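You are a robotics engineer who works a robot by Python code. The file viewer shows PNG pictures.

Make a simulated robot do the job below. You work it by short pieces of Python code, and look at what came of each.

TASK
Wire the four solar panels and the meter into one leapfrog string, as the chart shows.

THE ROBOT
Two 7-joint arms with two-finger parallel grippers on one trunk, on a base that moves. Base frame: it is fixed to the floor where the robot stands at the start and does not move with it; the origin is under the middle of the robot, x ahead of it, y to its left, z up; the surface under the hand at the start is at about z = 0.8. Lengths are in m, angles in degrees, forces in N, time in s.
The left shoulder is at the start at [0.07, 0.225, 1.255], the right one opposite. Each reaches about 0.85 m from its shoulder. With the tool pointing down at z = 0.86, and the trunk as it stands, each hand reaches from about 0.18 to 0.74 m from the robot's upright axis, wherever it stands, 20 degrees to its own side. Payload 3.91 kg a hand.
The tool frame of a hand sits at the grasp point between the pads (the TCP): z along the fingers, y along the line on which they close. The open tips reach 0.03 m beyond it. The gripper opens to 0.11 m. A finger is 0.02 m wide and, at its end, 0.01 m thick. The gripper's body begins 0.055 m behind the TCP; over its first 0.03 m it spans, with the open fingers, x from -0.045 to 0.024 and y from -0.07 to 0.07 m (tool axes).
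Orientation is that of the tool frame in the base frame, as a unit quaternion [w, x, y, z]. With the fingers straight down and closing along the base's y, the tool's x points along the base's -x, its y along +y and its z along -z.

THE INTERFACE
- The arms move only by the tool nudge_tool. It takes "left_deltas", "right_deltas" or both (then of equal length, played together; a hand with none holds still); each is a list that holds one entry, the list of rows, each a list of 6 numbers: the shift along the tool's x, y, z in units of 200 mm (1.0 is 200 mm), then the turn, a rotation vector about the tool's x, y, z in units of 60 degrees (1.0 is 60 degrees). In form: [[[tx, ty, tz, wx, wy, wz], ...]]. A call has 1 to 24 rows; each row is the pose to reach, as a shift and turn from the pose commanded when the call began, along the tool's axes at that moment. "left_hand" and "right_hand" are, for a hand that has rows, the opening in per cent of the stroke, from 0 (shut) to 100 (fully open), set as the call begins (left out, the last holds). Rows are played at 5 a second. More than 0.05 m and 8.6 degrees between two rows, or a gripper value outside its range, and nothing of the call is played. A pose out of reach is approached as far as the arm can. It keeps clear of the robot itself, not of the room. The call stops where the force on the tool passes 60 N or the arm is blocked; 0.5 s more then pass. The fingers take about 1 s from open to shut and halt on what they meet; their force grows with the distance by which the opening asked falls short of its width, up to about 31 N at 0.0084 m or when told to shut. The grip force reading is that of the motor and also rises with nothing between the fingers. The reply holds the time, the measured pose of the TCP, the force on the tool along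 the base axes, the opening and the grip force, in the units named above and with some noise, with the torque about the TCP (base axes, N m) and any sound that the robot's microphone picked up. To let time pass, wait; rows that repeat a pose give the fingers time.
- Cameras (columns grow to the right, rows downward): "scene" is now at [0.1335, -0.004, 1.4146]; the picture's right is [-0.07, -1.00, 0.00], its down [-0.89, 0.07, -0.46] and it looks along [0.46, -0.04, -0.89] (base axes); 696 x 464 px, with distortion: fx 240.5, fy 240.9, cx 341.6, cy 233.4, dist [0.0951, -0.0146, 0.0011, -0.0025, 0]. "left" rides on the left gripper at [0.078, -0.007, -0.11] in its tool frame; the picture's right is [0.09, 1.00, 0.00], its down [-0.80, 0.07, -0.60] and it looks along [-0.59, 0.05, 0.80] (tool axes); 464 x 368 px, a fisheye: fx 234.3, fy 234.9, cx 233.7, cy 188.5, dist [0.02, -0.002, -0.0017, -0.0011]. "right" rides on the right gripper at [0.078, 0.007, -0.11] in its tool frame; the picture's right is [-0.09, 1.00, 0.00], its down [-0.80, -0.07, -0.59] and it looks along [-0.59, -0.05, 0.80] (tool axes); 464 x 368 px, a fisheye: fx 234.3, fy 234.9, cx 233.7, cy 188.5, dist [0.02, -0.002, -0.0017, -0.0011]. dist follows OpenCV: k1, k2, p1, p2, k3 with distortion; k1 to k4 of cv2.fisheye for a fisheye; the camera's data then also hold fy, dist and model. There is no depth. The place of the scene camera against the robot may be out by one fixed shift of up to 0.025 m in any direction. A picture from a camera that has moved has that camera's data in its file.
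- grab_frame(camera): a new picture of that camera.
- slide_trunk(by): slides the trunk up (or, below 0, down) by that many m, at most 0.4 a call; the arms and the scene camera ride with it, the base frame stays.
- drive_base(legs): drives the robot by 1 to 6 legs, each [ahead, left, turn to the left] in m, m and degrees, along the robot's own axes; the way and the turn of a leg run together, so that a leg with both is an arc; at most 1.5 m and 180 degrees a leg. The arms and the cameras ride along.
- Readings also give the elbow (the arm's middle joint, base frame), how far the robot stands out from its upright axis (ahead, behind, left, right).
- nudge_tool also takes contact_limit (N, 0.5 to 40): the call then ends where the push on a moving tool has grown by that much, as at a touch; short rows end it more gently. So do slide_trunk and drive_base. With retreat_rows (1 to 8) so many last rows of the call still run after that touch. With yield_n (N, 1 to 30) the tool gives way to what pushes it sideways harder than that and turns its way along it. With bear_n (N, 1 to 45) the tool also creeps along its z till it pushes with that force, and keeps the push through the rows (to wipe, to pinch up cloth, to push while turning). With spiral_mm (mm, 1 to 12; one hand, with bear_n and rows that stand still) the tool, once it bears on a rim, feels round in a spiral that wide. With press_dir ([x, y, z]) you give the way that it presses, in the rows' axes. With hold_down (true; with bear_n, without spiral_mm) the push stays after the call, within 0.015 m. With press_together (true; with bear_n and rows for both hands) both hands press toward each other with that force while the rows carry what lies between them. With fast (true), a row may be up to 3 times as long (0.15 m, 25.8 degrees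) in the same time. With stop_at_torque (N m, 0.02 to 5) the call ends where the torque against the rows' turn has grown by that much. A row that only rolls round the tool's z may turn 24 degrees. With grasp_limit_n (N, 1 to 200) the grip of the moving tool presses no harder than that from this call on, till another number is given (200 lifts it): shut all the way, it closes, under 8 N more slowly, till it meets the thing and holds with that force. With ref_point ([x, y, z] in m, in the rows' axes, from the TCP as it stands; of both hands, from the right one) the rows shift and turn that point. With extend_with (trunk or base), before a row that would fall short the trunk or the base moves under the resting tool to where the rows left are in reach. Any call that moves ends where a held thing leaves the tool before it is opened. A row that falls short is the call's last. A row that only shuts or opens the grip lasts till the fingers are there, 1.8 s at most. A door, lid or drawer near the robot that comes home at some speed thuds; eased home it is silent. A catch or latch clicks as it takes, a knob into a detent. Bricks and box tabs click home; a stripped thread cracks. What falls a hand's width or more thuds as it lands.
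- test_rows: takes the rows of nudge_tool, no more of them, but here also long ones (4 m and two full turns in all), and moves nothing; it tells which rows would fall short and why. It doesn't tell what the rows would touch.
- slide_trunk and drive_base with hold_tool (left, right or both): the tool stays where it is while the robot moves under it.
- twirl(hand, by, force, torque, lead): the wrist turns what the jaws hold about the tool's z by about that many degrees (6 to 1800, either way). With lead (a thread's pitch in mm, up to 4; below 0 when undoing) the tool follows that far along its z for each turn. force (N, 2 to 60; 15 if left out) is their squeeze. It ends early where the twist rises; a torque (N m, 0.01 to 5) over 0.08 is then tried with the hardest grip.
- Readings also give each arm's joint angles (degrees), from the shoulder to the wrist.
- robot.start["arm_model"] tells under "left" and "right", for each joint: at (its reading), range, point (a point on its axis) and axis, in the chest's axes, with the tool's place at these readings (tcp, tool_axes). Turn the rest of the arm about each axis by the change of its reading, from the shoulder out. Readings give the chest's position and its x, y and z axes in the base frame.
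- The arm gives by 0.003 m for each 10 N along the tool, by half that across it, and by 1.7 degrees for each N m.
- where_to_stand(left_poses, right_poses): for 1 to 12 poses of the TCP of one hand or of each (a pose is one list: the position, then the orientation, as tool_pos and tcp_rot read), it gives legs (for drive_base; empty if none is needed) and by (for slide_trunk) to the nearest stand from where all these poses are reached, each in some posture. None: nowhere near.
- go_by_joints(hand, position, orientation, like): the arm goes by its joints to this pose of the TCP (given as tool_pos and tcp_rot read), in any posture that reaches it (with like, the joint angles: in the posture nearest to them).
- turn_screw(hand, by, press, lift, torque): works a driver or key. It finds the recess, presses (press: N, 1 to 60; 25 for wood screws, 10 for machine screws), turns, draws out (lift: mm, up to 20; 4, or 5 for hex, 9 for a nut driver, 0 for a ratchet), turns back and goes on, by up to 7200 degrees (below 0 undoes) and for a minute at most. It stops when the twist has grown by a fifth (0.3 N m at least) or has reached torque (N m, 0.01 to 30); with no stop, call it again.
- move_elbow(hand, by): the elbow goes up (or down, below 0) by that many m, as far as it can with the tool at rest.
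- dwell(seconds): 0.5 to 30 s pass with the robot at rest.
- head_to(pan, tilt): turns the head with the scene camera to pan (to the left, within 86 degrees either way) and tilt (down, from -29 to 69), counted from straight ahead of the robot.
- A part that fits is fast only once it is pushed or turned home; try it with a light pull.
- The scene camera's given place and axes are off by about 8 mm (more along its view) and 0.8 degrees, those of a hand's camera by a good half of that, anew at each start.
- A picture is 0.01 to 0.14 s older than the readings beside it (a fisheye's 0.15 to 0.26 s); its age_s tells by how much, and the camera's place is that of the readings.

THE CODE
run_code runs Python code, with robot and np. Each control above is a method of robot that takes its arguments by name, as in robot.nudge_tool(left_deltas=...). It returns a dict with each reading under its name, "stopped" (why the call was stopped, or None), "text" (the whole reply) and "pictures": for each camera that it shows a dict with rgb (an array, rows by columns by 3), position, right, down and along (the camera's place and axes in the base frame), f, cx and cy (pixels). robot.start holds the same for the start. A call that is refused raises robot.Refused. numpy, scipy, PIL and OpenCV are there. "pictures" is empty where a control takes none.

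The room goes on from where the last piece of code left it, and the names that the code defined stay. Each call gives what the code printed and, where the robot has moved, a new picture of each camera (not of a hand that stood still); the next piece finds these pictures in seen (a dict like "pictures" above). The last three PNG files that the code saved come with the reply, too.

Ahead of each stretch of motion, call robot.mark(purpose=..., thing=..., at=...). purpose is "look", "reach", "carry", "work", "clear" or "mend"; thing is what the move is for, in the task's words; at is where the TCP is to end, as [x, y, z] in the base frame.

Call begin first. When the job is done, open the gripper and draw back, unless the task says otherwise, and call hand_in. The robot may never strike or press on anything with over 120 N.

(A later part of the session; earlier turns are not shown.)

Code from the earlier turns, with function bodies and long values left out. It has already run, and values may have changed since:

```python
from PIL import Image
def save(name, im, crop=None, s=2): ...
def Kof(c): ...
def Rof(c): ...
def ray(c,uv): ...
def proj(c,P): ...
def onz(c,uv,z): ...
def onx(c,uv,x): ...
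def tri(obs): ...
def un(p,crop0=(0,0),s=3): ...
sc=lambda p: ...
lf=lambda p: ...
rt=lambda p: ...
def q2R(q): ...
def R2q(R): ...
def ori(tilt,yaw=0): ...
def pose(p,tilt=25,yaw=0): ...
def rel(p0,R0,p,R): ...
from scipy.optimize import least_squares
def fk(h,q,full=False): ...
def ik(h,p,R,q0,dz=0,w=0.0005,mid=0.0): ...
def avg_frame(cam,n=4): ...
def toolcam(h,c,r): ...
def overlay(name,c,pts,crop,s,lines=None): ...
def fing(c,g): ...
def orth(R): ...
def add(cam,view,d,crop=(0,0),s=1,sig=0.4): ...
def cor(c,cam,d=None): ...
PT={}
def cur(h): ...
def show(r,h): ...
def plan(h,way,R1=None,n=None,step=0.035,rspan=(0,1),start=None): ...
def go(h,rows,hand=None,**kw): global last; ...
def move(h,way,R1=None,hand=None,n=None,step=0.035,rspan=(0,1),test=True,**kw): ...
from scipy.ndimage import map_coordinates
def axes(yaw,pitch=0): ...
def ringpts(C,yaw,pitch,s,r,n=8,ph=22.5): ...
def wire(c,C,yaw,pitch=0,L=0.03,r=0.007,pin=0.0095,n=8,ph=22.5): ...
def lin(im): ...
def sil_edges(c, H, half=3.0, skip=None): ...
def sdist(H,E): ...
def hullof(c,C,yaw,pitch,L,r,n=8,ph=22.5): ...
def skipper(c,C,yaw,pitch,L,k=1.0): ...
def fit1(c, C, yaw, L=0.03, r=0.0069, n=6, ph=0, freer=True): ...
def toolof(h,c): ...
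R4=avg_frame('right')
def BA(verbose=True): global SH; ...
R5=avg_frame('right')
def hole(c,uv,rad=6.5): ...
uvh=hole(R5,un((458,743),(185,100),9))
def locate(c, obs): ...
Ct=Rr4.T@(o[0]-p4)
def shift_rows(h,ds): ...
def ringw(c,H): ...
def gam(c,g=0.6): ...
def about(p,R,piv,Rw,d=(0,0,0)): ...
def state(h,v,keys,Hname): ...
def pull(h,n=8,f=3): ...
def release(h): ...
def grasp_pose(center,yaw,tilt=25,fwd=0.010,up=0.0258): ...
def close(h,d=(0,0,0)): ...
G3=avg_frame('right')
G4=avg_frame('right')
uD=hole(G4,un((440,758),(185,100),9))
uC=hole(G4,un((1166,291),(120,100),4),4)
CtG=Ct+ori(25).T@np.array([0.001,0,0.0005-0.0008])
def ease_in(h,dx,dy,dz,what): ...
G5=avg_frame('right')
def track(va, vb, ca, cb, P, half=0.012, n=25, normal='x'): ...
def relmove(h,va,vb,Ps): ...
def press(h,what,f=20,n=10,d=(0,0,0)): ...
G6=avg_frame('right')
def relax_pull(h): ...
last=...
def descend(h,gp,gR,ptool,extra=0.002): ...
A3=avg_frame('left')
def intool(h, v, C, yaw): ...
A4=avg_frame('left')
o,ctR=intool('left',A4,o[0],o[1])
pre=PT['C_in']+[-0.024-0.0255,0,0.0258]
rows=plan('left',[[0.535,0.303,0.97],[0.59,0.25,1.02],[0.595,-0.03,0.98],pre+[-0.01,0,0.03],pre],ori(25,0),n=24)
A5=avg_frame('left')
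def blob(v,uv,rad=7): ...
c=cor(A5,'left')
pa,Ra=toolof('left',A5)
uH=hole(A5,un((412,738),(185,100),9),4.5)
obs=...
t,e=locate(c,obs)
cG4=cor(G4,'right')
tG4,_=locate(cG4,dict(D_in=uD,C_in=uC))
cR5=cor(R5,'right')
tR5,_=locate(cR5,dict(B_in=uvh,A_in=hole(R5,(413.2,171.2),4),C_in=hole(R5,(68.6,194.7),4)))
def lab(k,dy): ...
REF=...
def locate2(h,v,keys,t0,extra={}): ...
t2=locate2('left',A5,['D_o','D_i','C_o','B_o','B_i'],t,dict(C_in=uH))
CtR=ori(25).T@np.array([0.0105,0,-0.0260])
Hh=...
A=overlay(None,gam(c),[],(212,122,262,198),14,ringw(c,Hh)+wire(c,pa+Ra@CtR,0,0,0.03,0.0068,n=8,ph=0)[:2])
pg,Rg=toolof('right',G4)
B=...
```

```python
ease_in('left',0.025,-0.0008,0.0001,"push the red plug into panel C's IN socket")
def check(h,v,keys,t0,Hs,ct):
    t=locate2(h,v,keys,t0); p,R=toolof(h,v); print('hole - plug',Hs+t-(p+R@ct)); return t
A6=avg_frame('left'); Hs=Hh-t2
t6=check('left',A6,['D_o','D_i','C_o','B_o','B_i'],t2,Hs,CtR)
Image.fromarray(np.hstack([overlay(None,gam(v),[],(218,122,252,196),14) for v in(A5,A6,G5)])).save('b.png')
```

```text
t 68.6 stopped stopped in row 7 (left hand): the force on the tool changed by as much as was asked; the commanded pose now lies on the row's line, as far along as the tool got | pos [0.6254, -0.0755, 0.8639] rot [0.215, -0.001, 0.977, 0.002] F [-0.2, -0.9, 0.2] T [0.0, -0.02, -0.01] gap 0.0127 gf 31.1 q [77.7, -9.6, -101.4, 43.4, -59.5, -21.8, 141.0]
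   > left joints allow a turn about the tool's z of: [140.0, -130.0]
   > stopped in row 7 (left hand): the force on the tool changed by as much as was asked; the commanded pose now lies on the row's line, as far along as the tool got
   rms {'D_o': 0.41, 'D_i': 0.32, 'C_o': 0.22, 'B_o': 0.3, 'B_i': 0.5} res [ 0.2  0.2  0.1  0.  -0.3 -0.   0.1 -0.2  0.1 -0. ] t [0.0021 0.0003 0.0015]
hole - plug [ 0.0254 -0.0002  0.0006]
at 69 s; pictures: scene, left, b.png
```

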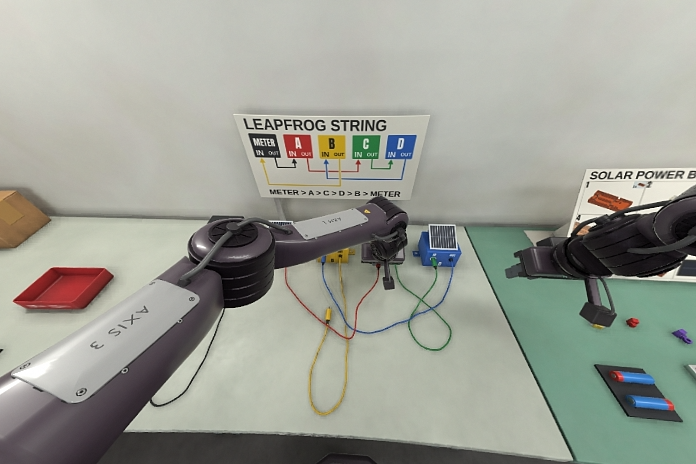

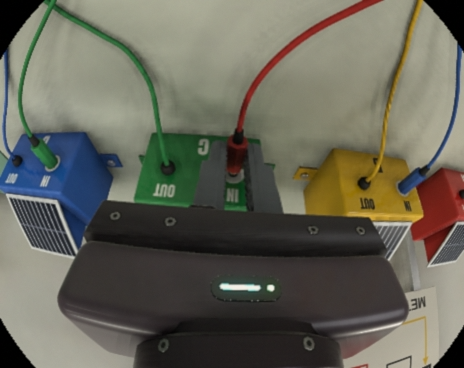

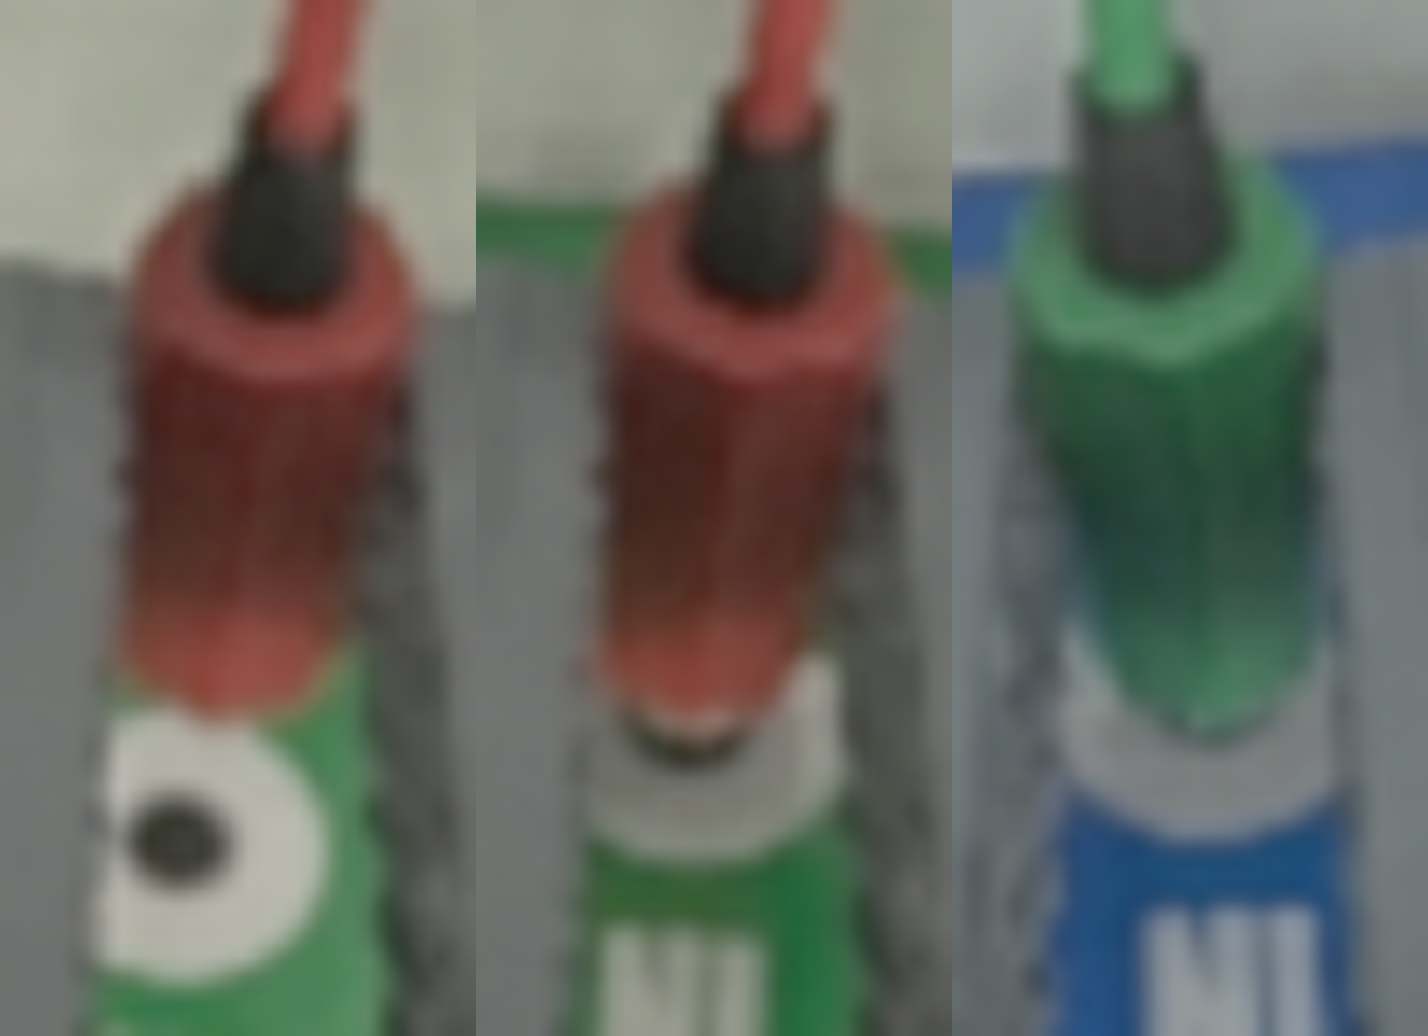

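```python
go('left',shift_rows('left',[[0,0,0.0007],[0.001,0,0.0008],[0.002,0,0.0008],[0.003,0,0.0008],[0.004,0,0.0008],[0.005,0,0.0008],[0.006,0,0.0008]]),contact_limit=5)
A7=avg_frame('left')
t7=check('left',A7,['D_o','D_i','C_o','B_o','B_i'],t2,Hs,CtR)
Image.fromarray(np.hstack([overlay(None,gam(v),[],(218,122,252,196),14) for v in(A6,A7,G5)])).save('b.png')
```

```text
t 70.8 stopped stopped in row 7 (left hand): the force on the tool changed by as much as was asked; the commanded pose now lies on the row's line, as far along as the tool got | pos [0.6298, -0.0747, 0.8627] rot [0.215, 0.0, 0.977, 0.001] F [2.2, -0.8, -0.8] T [-0.07, 0.01, -0.02] gap 0.0127 gf 30.8 q [77.7, -9.8, -101.2, 42.5, -59.1, -21.5, 140.2]
   > left joints allow a turn about the tool's z of: [140.0, -130.0]
   > stopped in row 7 (left hand): the force on the tool changed by as much as was asked; the commanded pose now lies on the row's line, as far along as the tool got
   rms {'D_o': 0.42, 'D_i': 0.33, 'C_o': 0.22, 'B_o': 0.29, 'B_i': 0.49} res [ 0.3 -0.1  0.1 -0.2 -0.4 -0.   0.1  0.1  0.1  0.4] t [0.0028 0.0011 0.0018]
hole - plug [ 0.022  -0.0004  0.0005]
at 71 s; pictures: scene, left, b.png
```

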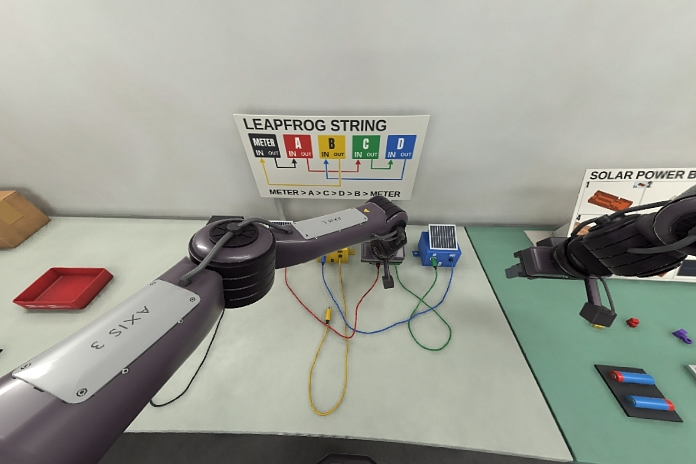

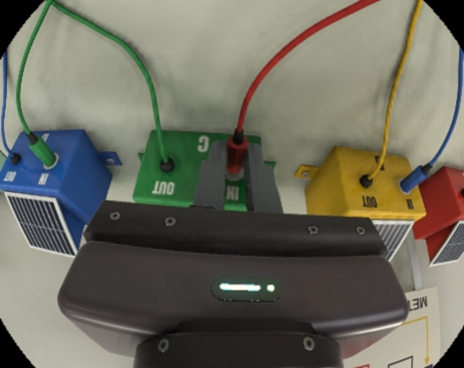

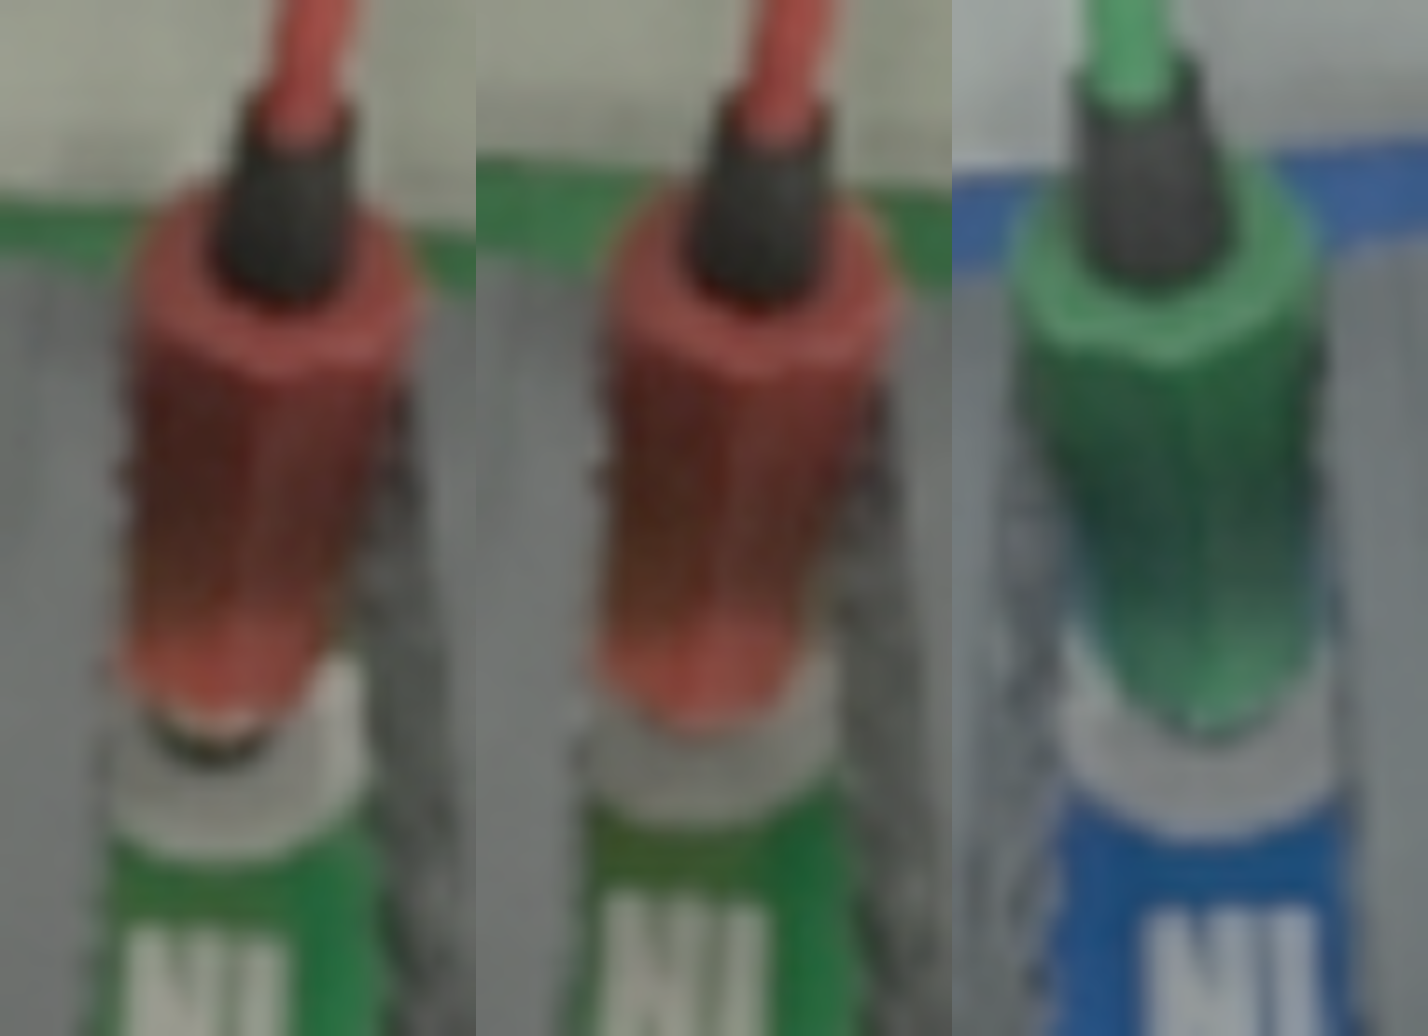

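```python
press('left',"press the red plug home in panel C's IN socket")
A8=avg_frame('left')
t8=check('left',A8,['D_o','D_i','C_o','B_o','B_i'],t2,Hs,CtR)
Image.fromarray(np.hstack([overlay(None,gam(v),[],(218,122,252,196),14) for v in(A7,A8,G6)])).save('b.png')
```

```text
t 73.0 stopped None | pos [0.6349, -0.0741, 0.864] rot [0.207, 0.002, 0.978, 0.003] F [-19.3, 1.6, 3.3] T [0.04, 0.34, 0.08] gap 0.0127 gf 30.6 q [77.2, -13.4, -101.1, 34.4, -59.1, -18.3, 136.0]
   > left_mean force: [-14.58, 1.01, 2.76]
   > right_mean force: [0.06, 0.1, -0.07]
   > left joints allow a turn about the tool's z of: [120.0, -130.0]
   > heard: snap
   rms {'D_o': 0.47, 'D_i': 0.33, 'C_o': 0.22, 'B_o': 0.28, 'B_i': 0.48} res [ 0.1 -0.   0.1 -0.2 -0.1  0.   0.1 -0.1  0.   0.3] t [ 0.003  -0.0003  0.0017]
hole - plug [ 0.0159 -0.0002 -0.    ]
at 73 s; pictures: scene, left, b.png
```

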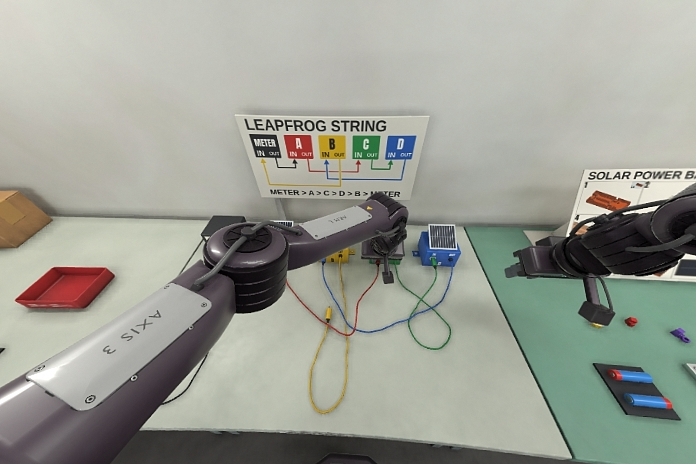

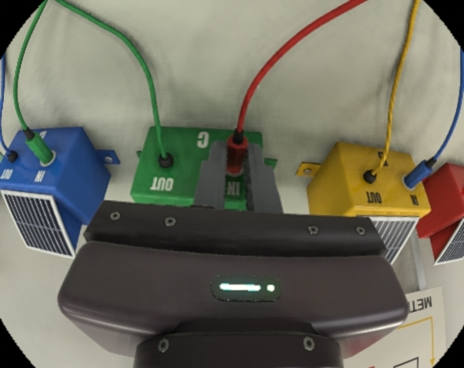

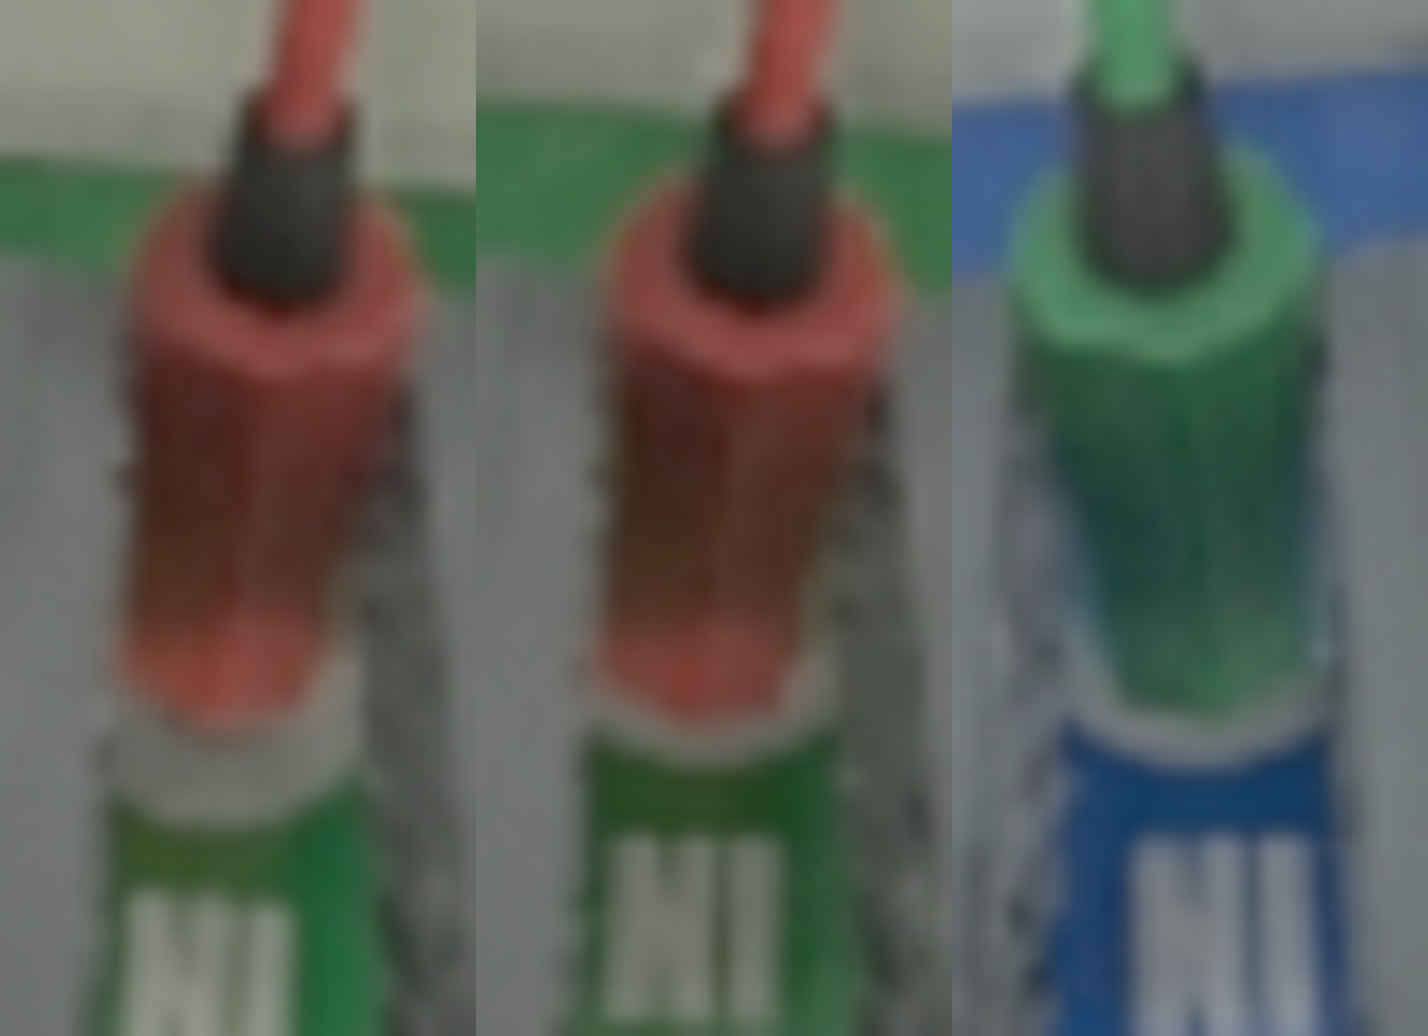

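```python
relax_pull('left')
A9=avg_frame('left')
t9=check('left',A9,['D_o','D_i','C_o','B_o','B_i'],t2,Hs,CtR)
Image.fromarray(np.hstack([overlay(None,gam(v),[],(218,122,252,196),14) for v in(A8,A9)])).save('b.png')
S4=avg_frame('scene'); save('a.png',S4,(270,240,400,370),8)
```

```text
t 73.7 stopped None | pos [0.6347, -0.0741, 0.8637] rot [0.211, 0.001, 0.977, 0.002] F [-7.8, 0.0, 1.4] T [-0.01, 0.22, 0.01] gap 0.0127 gf 31.1 q [77.3, -11.8, -100.9, 37.7, -58.9, -19.8, 137.4]
   > left joints allow a turn about the tool's z of: [130.0, -130.0]
t 75.1 stopped None | pos [0.6343, -0.0743, 0.864] rot [0.218, 0.001, 0.976, 0.0] F [3.7, -3.0, -0.1] T [-0.05, -0.05, -0.06] gap 0.0127 gf 30.9 q [77.4, -10.4, -100.8, 40.6, -58.4, -21.4, 138.5]
   > left_mean force: [2.85, -2.14, -0.27]
   > right_mean force: [0.14, 0.01, -0.02]
   > left joints allow a turn about the tool's z of: [140.0, -130.0]
   rms {'D_o': 0.42, 'D_i': 0.33, 'C_o': 0.22, 'B_o': 0.27, 'B_i': 0.49} res [ 0.2  0.4  0.1  0.2 -0.3  0.1  0.1 -0.5  0.1 -0.3] t [ 0.0032 -0.0002  0.0001]
hole - plug [ 0.016  -0.0004  0.0004]
at 75 s; pictures: scene, b.png, a.png
```

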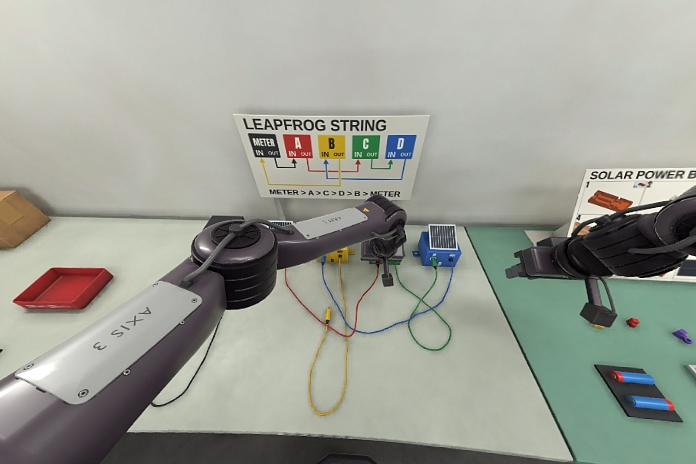

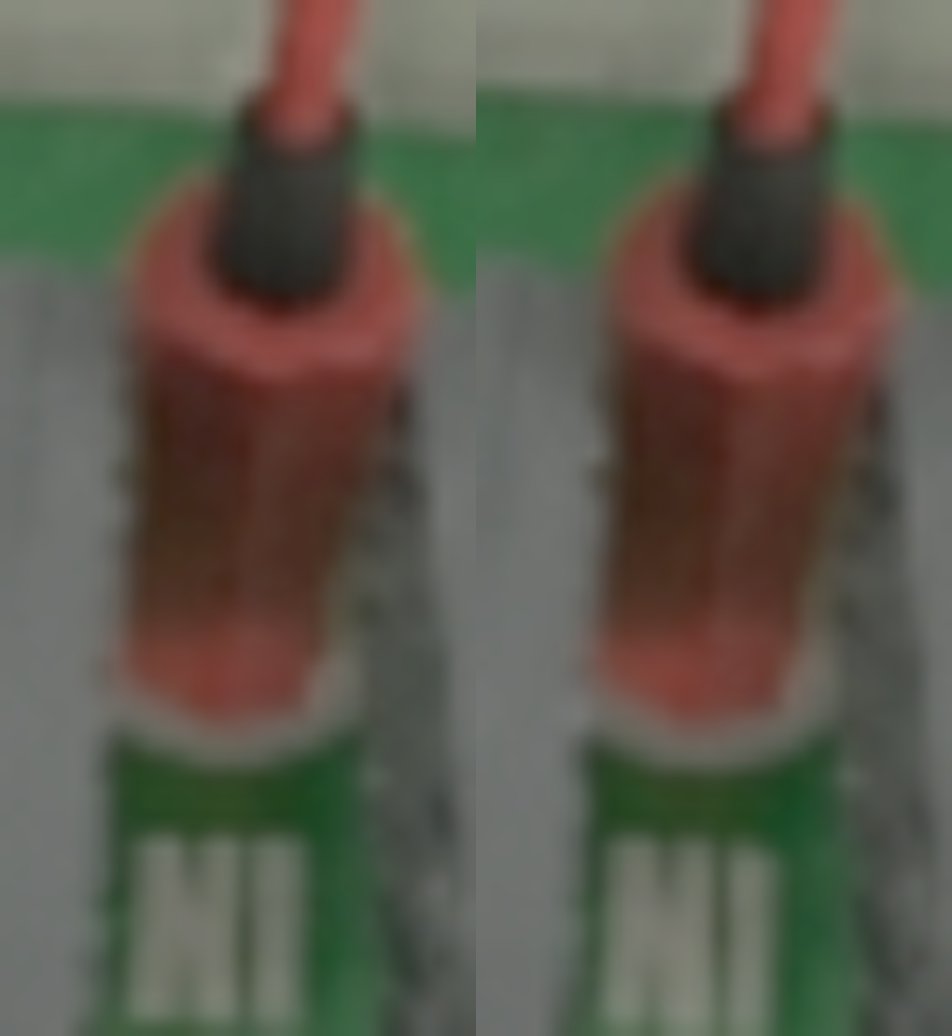

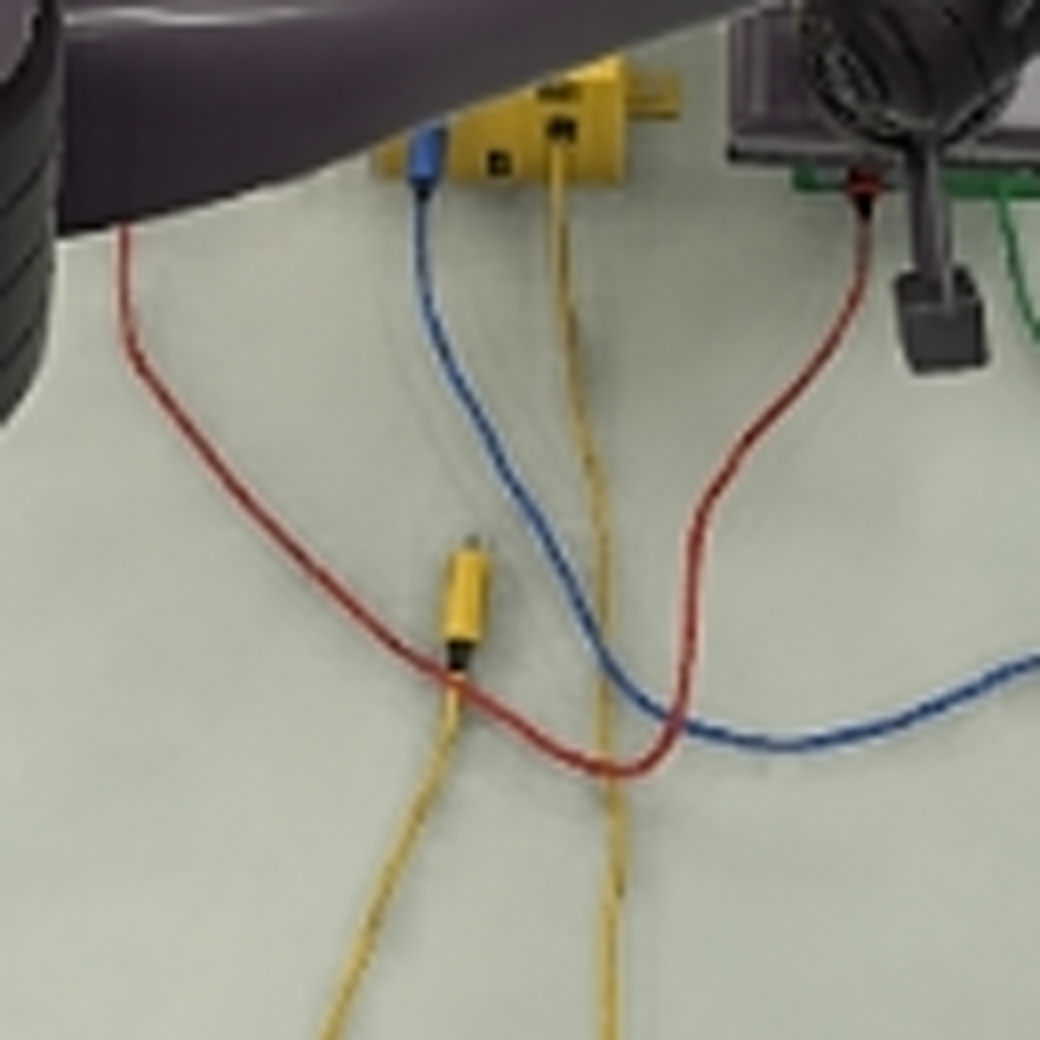

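```python
p,R=cur('left')
robot.mark(purpose='clear',thing='red plug, seated in panel C',at=(p+[-0.015,0,0.04]).tolist())
release('left')
if last['left_finger_gap']>0.025:
    gp,gR=grasp_pose(PT['black'],-4.5,fwd=0.0105); hv=gp+[-0.001,0,0.016]; p,R=cur('left')
    robot.mark(purpose='reach',thing="the meter's black plug",at=gp.tolist())
    move('left',[p+[-0.025,0,0.07],[0.54,0.17,0.95],hv+[0,-0.01,0.06],hv],gR,rspan=(0.15,0.9),n=22)
    K1=avg_frame('left'); c=cor(K1,'left'); oK=fit1(c,PT['black'],-4.5); pa,Ra=toolof('left',K1); print(oK,pa)
    gp,gR=grasp_pose(oK[0],oK[1],fwd=0.0105); print('to go',gp-pa)
    overlay('a.png',gam(c),[],(195,100,285,190),10,wire(c,oK[0],oK[1],0,0.03,0.0068,n=8,ph=0));
```

```text
t 77.9 stopped None | pos [0.6355, -0.074, 0.863] rot [0.218, 0.002, 0.976, 0.0] F [0.2, 0.8, 0.5] T [0.01, 0.01, -0.01] gap 0.0306 gf 0.0 q [77.5, -10.1, -100.7, 41.1, -58.6, -21.5, 138.5]
   > left_mean force: [-0.09, 0.02, 0.13]
   > right_mean force: [-0.11, 0.16, 0.02]
   > left joints allow a turn about the tool's z of: [140.0, -130.0]
t 83.3 stopped None | pos [0.4729, 0.4158, 0.8509] rot [0.213, 0.035, 0.976, -0.009] F [-0.1, 0.4, 0.1] T [-0.02, 0.0, -0.03] gap 0.0306 gf 0.1 q [71.3, 82.3, -100.8, 102.6, -36.8, -13.6, 99.3]
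   > left joints allow a turn about the tool's z of: [270.0, -70.0]
(array([0.4898, 0.4129, 0.8064]), np.float64(-3.850127370560564), np.float64(0.0306778559433714), np.float64(0.006706457089528531), np.float64(0.19239672486506326)) [0.4729 0.4158 0.8515]
to go [ 0.0065 -0.0022 -0.0193]
at 83 s; pictures: scene, left, a.png
```

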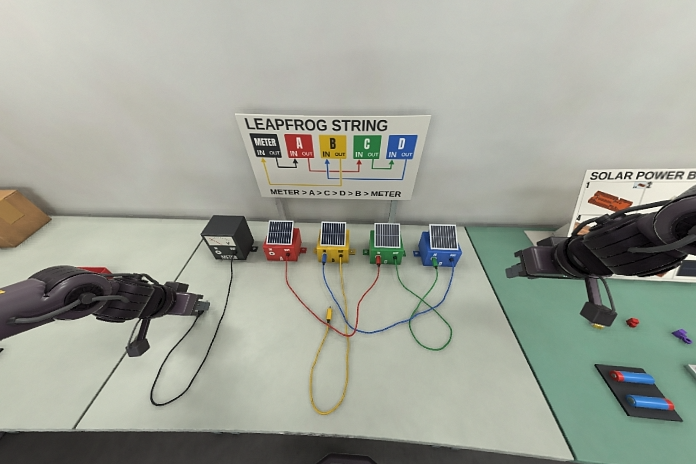

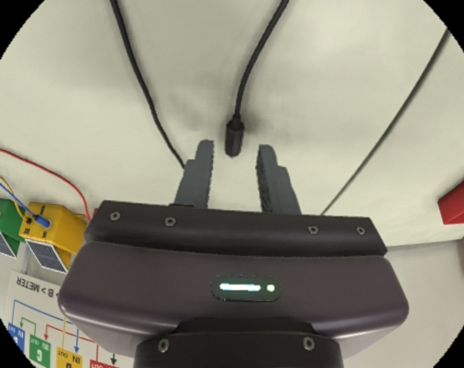

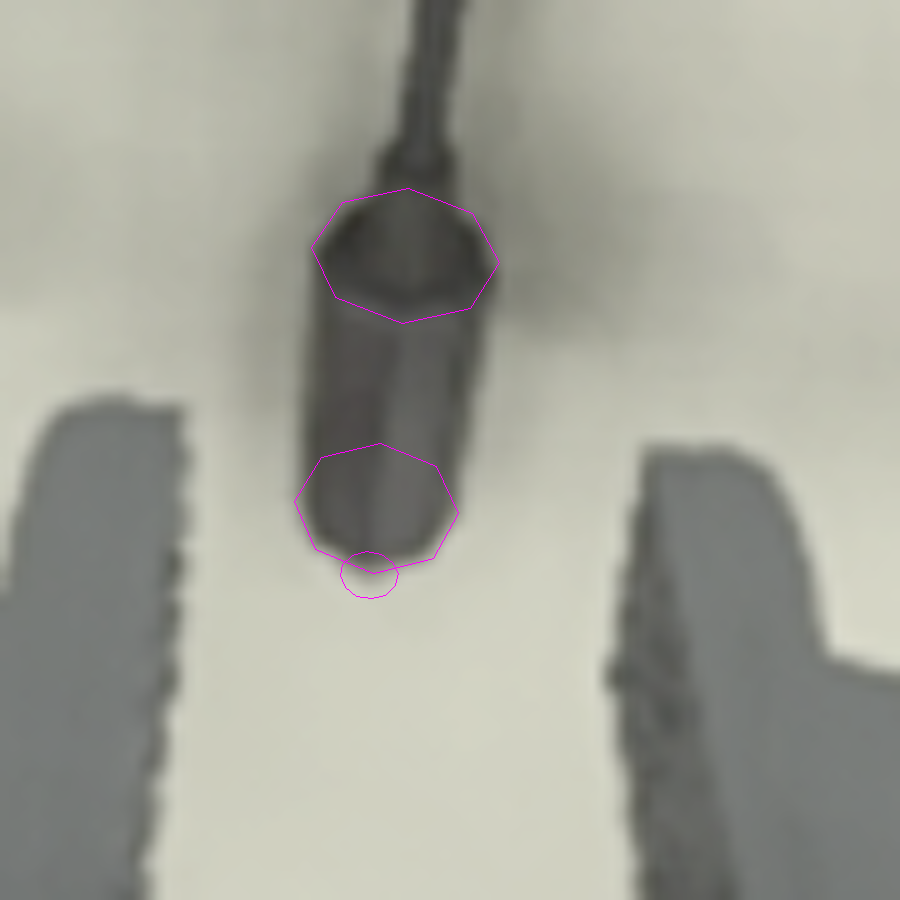

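```python
descend('left',gp+[-0.0007,0,0],gR,pa,extra=0.0025)
K2=avg_frame('left'); c=cor(K2,'left'); o,ct=intool('left',K2,oK[0],oK[1])
Image.fromarray(np.hstack([overlay(None,gam(v),[],(205,118,270,186),10) for v in(A3,K2)])).save('a.png')
```

```text
t 85.2 stopped stopped in row 6 (left hand): the force on the tool changed by as much as was asked; the commanded pose now lies on the row's line, as far along as the tool got | pos [0.4782, 0.4146, 0.8307] rot [0.216, 0.035, 0.976, -0.008] F [0.9, 0.5, 0.3] T [-0.02, -0.01, -0.01] gap 0.0306 gf 0.1 q [69.0, 79.8, -101.4, 99.7, -33.4, -13.8, 98.7]
   > left joints allow a turn about the tool's z of: [270.0, -70.0]
   > stopped in row 6 (left hand): the force on the tool changed by as much as was asked; the commanded pose now lies on the row's line, as far along as the tool got
fwd,left 0.0086 0.0009 yaw rel 0.3 L,r 0.0304 0.0067 rms 0.25 tool z 0.8324
at 85 s; pictures: scene, left, a.png
```

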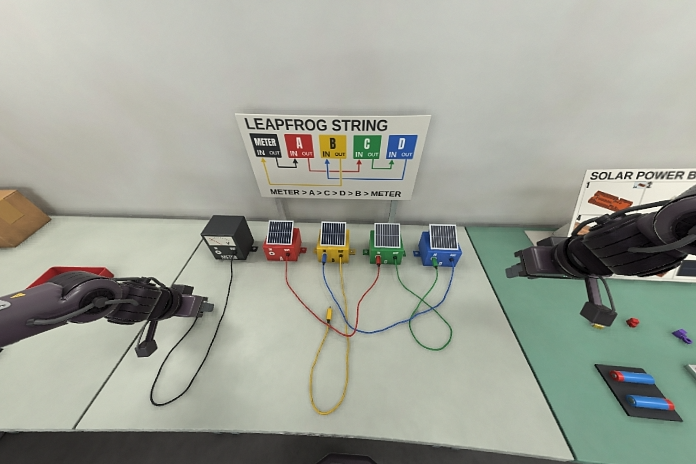

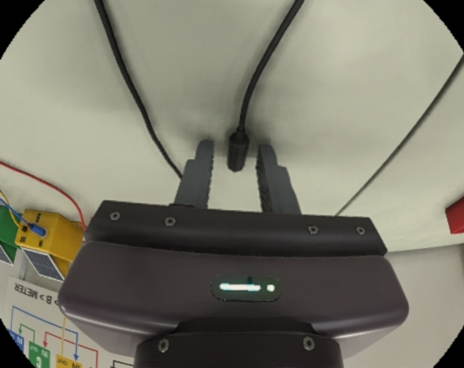

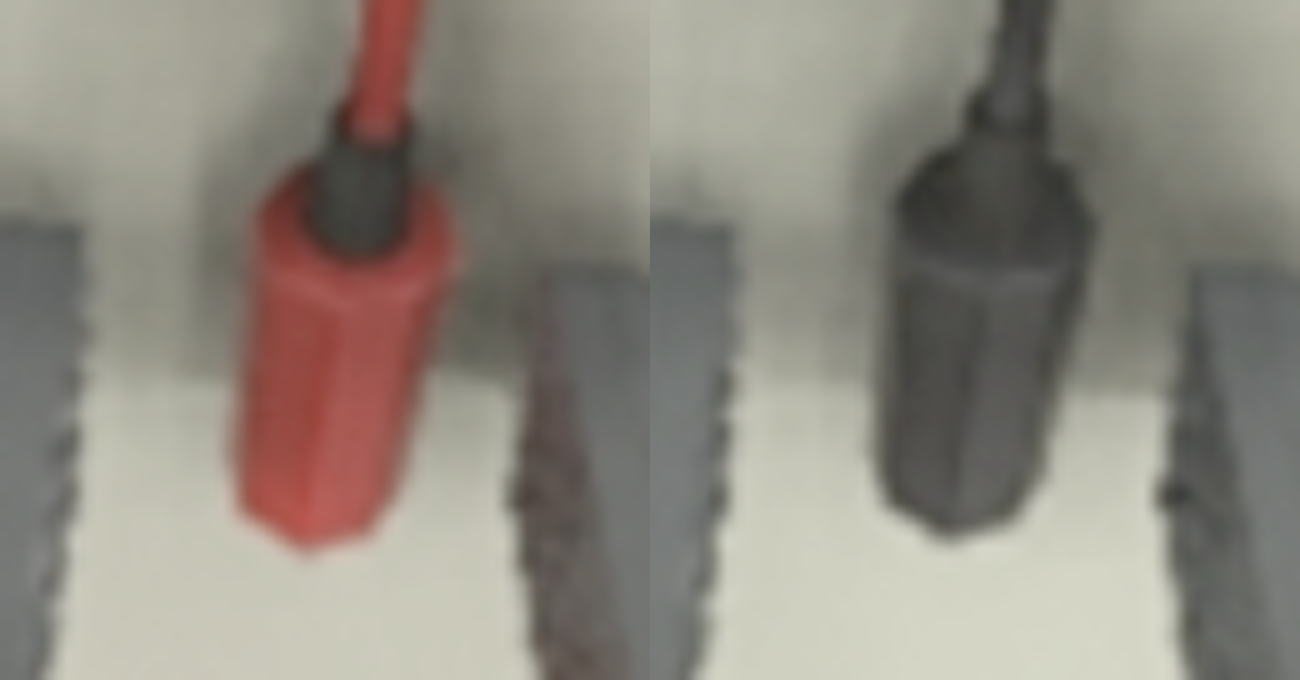

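```python
close('left',(-0.0019,0.0009,0.0003))
K3=avg_frame('left')
Image.fromarray(np.hstack([overlay(None,gam(v),[],(205,118,270,186),10) for v in(A4,K3)])).save('a.png')
pre=PT['A_in']+[-0.024-0.0255,0,0.0258]; p,R=cur('left')
rowsK=plan('left',[p+[0.005,0,0.035],[0.53,0.36,0.875],[0.575,0.27,0.868],pre],ori(25,0),n=14)
print(robot.test_rows(left_deltas=[rowsK])['text'])
```

```text
t 86.3 stopped None | pos [0.4766, 0.4145, 0.833] rot [0.216, 0.035, 0.976, -0.008] F [-0.5, 0.9, 0.2] T [0.0, -0.03, -0.01] gap 0.0124 gf 31.0 q [69.0, 79.9, -101.5, 99.9, -33.4, -13.8, 98.7]
   > left_mean force: [-0.12, -0.14, 0.27]
   > right_mean force: [-0.06, -0.18, -0.04]
   > left joints allow a turn about the tool's z of: [270.0, -70.0]
every row is in reach
at 86 s; pictures: scene, left, a.png
```

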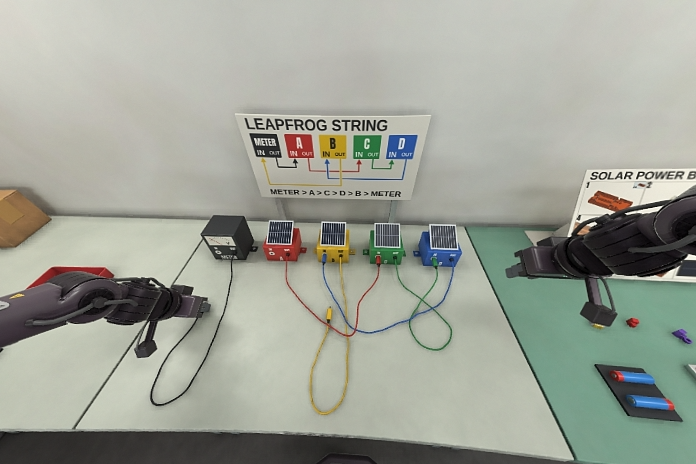

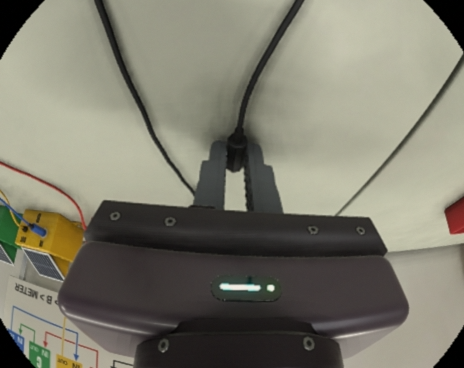

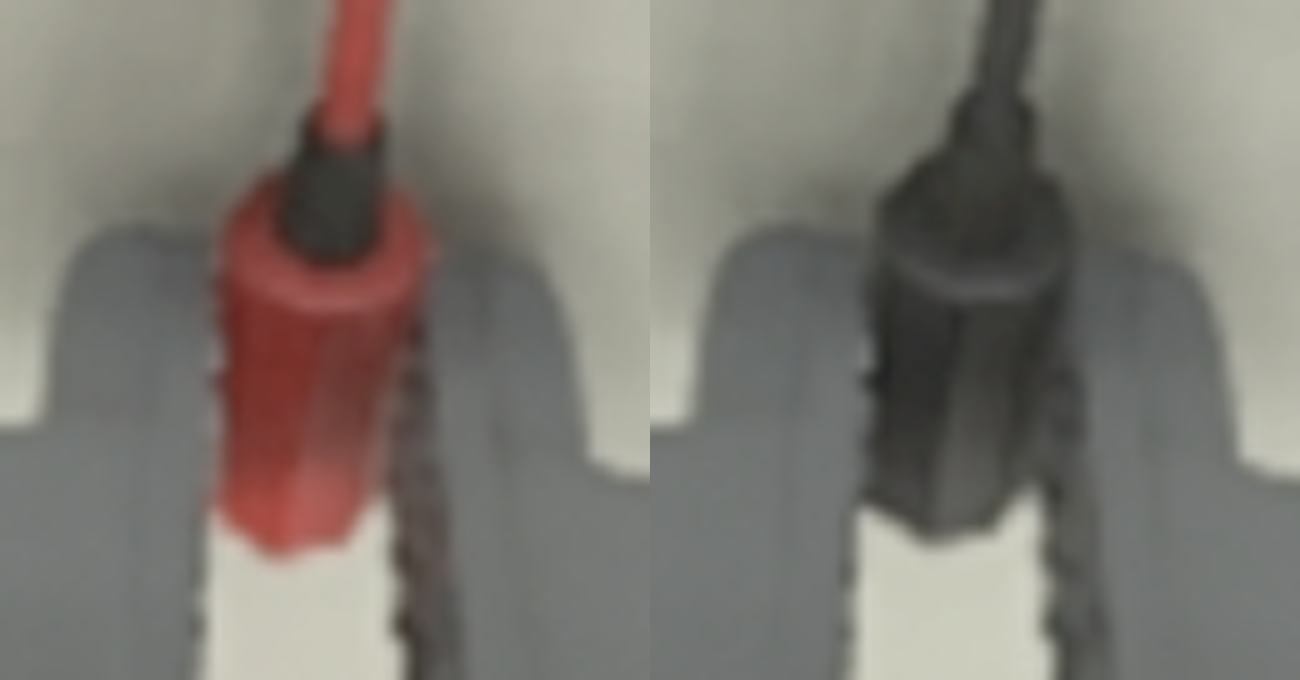

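```python
robot.mark(purpose='carry',thing="the meter's black plug to panel A's IN socket",at=pre.tolist())
go('left',rowsK)
K4=avg_frame('left'); save('a.png',K4,(185,100,290,220),9); save('b.png',K4,(0,80,464,260),3)
```

```text
t 90.3 stopped None | pos [0.6096, 0.2663, 0.8635] rot [0.216, 0.0, 0.976, 0.003] F [-0.3, 0.1, 0.8] T [-0.02, 0.0, -0.01] gap 0.0124 gf 31.2 q [73.9, 48.0, -93.7, 82.7, -50.7, -22.0, 117.8]
   > left joints allow a turn about the tool's z of: [310.0, -60.0]
at 90 s; pictures: scene, left, a.png, b.png
```

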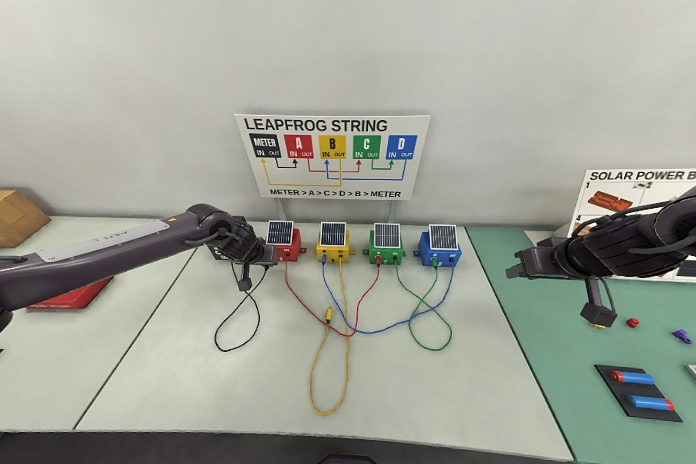

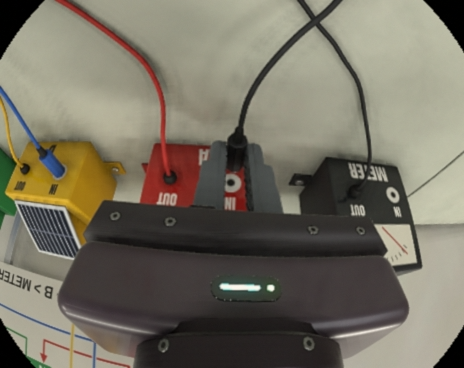

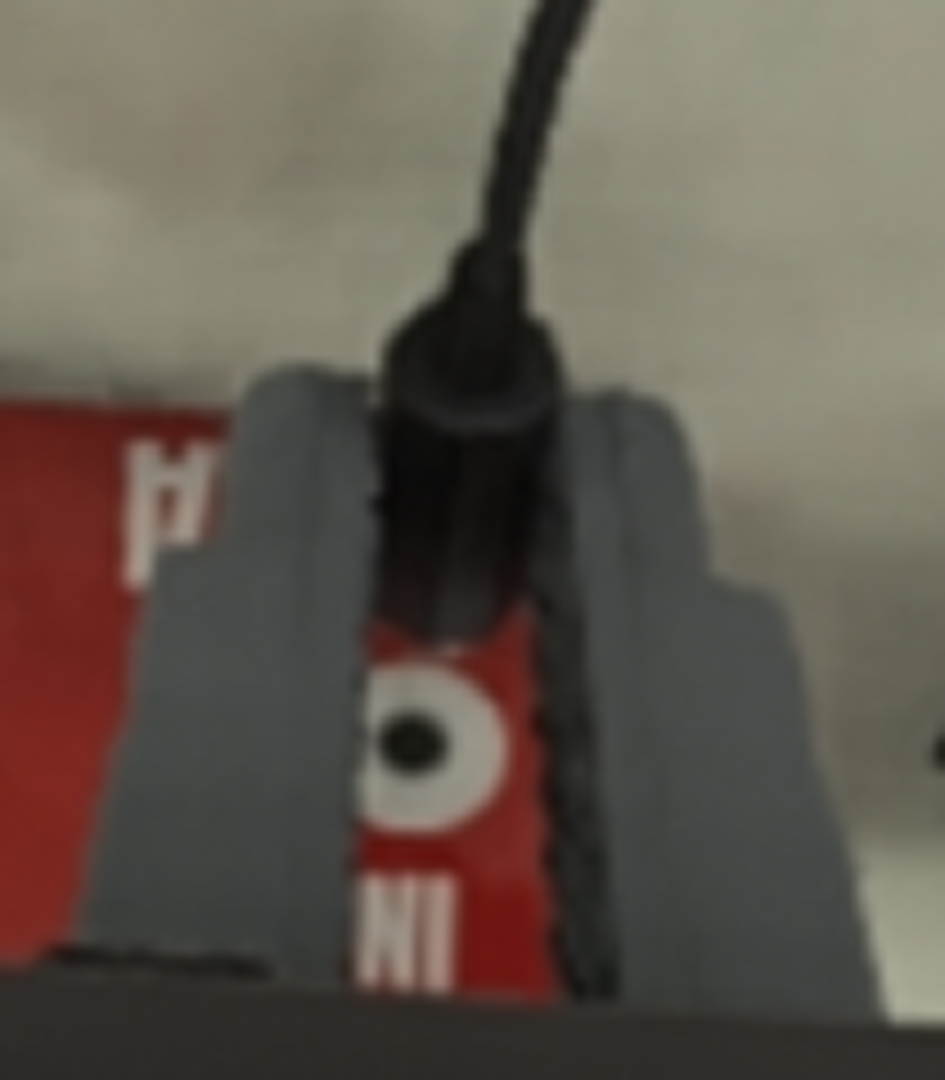

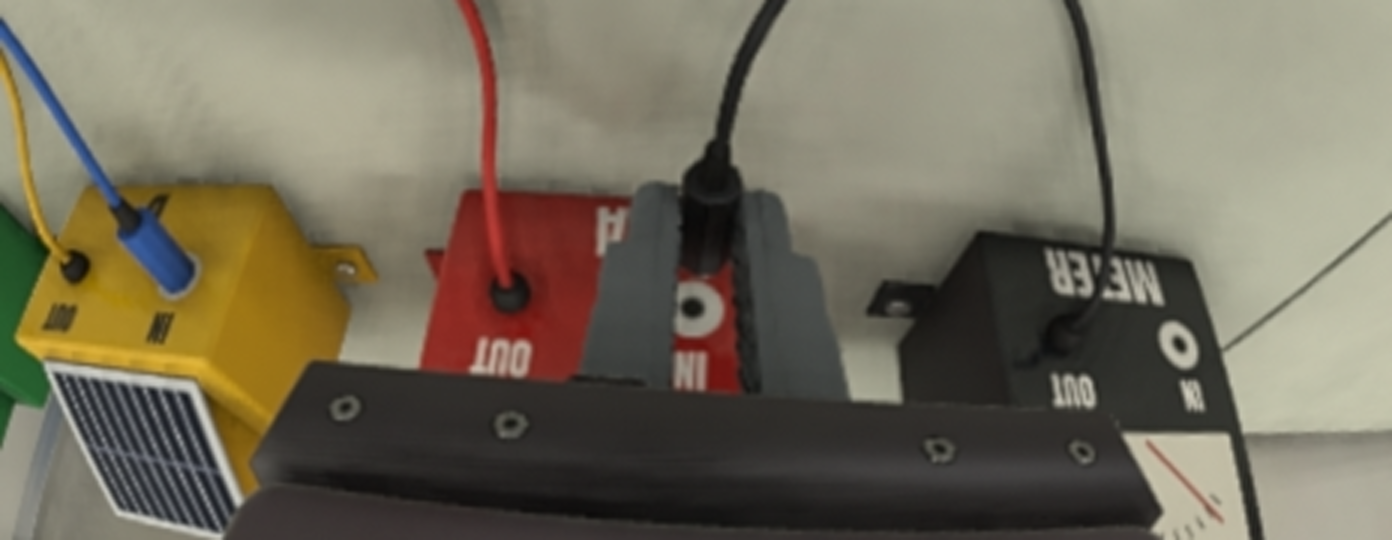

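```python
c=cor(K4,'left'); pa,Ra=toolof('left',K4)
uH=hole(K4,un((412,742),(185,100),9),4.5); uM=hole(K4,un((1179,346),(0,80),3),4); print(uH,uM)
t,e=locate(c,dict(A_in=uH,M_in=uM)); print(t,e.round(1))
tK=locate2('left',K4,['B_o','B_i','A_o'],t,dict(A_in=uH,M_in=uM))
CtK=ori(25).T@np.array([0.0109,-0.0003,-0.0261])
HK=onx(c,uH,PT['A_in'][0]+tK[0]); dK=HK-(pa+Ra@CtK); print(HK,'delta',dK); HsK=HK-tK
print('tilt',np.degrees(np.arcsin(Ra[0,2])), 'yaw',np.degrees(np.arctan2(-Ra[0,1],Ra[1,1])))
cK4=c
REF['M_i']=(K4,cK4,tK,lab('M_in',0)); REF['M_o']=(K4,cK4,tK,lab('M_in',-0.0515)); REF['A_o2']=(K4,cK4,tK,lab('A_in',-0.0515)); REF['B_o2']=(K4,cK4,tK,lab('B_in',-0.0515)); REF['B_i2']=(K4,cK4,tK,lab('B_in',0))
```

```text
[230.2361 182.1825] [392.7057 194.3521]
[0.0023 0.0018 0.0003] [-0.1  0.   0.1 -0.1]
   rms {'B_o': 0.43, 'B_i': 0.46, 'A_o': 0.25, 'A_in': 0.0, 'M_in': 0.0} res [ 0.1  0.2 -0.1  0.1 -0.1  0.   0.4 -0.1 -0.1 -0.3] t [ 0.003   0.0022 -0.0002]
[0.6626 0.2672 0.8387] delta [ 0.0405 -0.0006  0.0006]
tilt 25.080860821794584 yaw 0.1711921809640264
at 90 s; pictures: none, as the robot has not moved
```

```python
def ease_in(h,dx,dy,dz,what,lim=6):
    p,R=cur(h); robot.mark(purpose='work',thing=what,at=(p+[dx,dy,dz]).tolist())
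    xs=[dx-0.020,dx-0.015,dx-0.012,dx-0.0105,dx-0.009,dx-0.008,dx-0.007,dx-0.006,dx-0.005,dx-0.004]
    return go(h,shift_rows(h,[[x,dy*(0.7 if i==0 else 1),dz*(0.7 if i==0 else 1)] for i,x in enumerate(xs)]),contact_limit=lim)
ease_in('left',0.0255,-0.0006,0.0008,"push the black plug into panel A's IN socket")
K5=avg_frame('left'); KK=['B_o2','B_i2','A_o2','M_o','M_i']
t5=check('left',K5,KK,tK,HsK,CtK)
Image.fromarray(np.hstack([overlay(None,gam(v),[],(218,122,252,196),14) for v in(K4,K5,A7)])).save('b.png')
```

```text
t 92.2 stopped stopped in row 7 (left hand): the force on the tool changed by as much as was asked; the commanded pose now lies on the row's line, as far along as the tool got | pos [0.6266, 0.2643, 0.8644] rot [0.219, -0.001, 0.976, 0.002] F [-0.8, -0.6, 2.2] T [0.0, -0.06, -0.01] gap 0.0124 gf 31.0 q [75.0, 45.4, -94.7, 78.4, -50.2, -20.1, 116.9]
   > left joints allow a turn about the tool's z of: [310.0, -220.0]
   > stopped in row 7 (left hand): the force on the tool changed by as much as was asked; the commanded pose now lies on the row's line, as far along as the tool got
   rms {'B_o2': 0.11, 'B_i2': 0.14, 'A_o2': 0.21, 'M_o': 0.16, 'M_i': 0.14} res [-0.1 -0.2 -0.  -0.1  0.1 -0.1 -0.   0.2 -0.1  0.3] t [0.0029 0.0009 0.0003]
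hole - plug [ 0.024   0.0001 -0.0002]
at 92 s; pictures: scene, left, b.png
```

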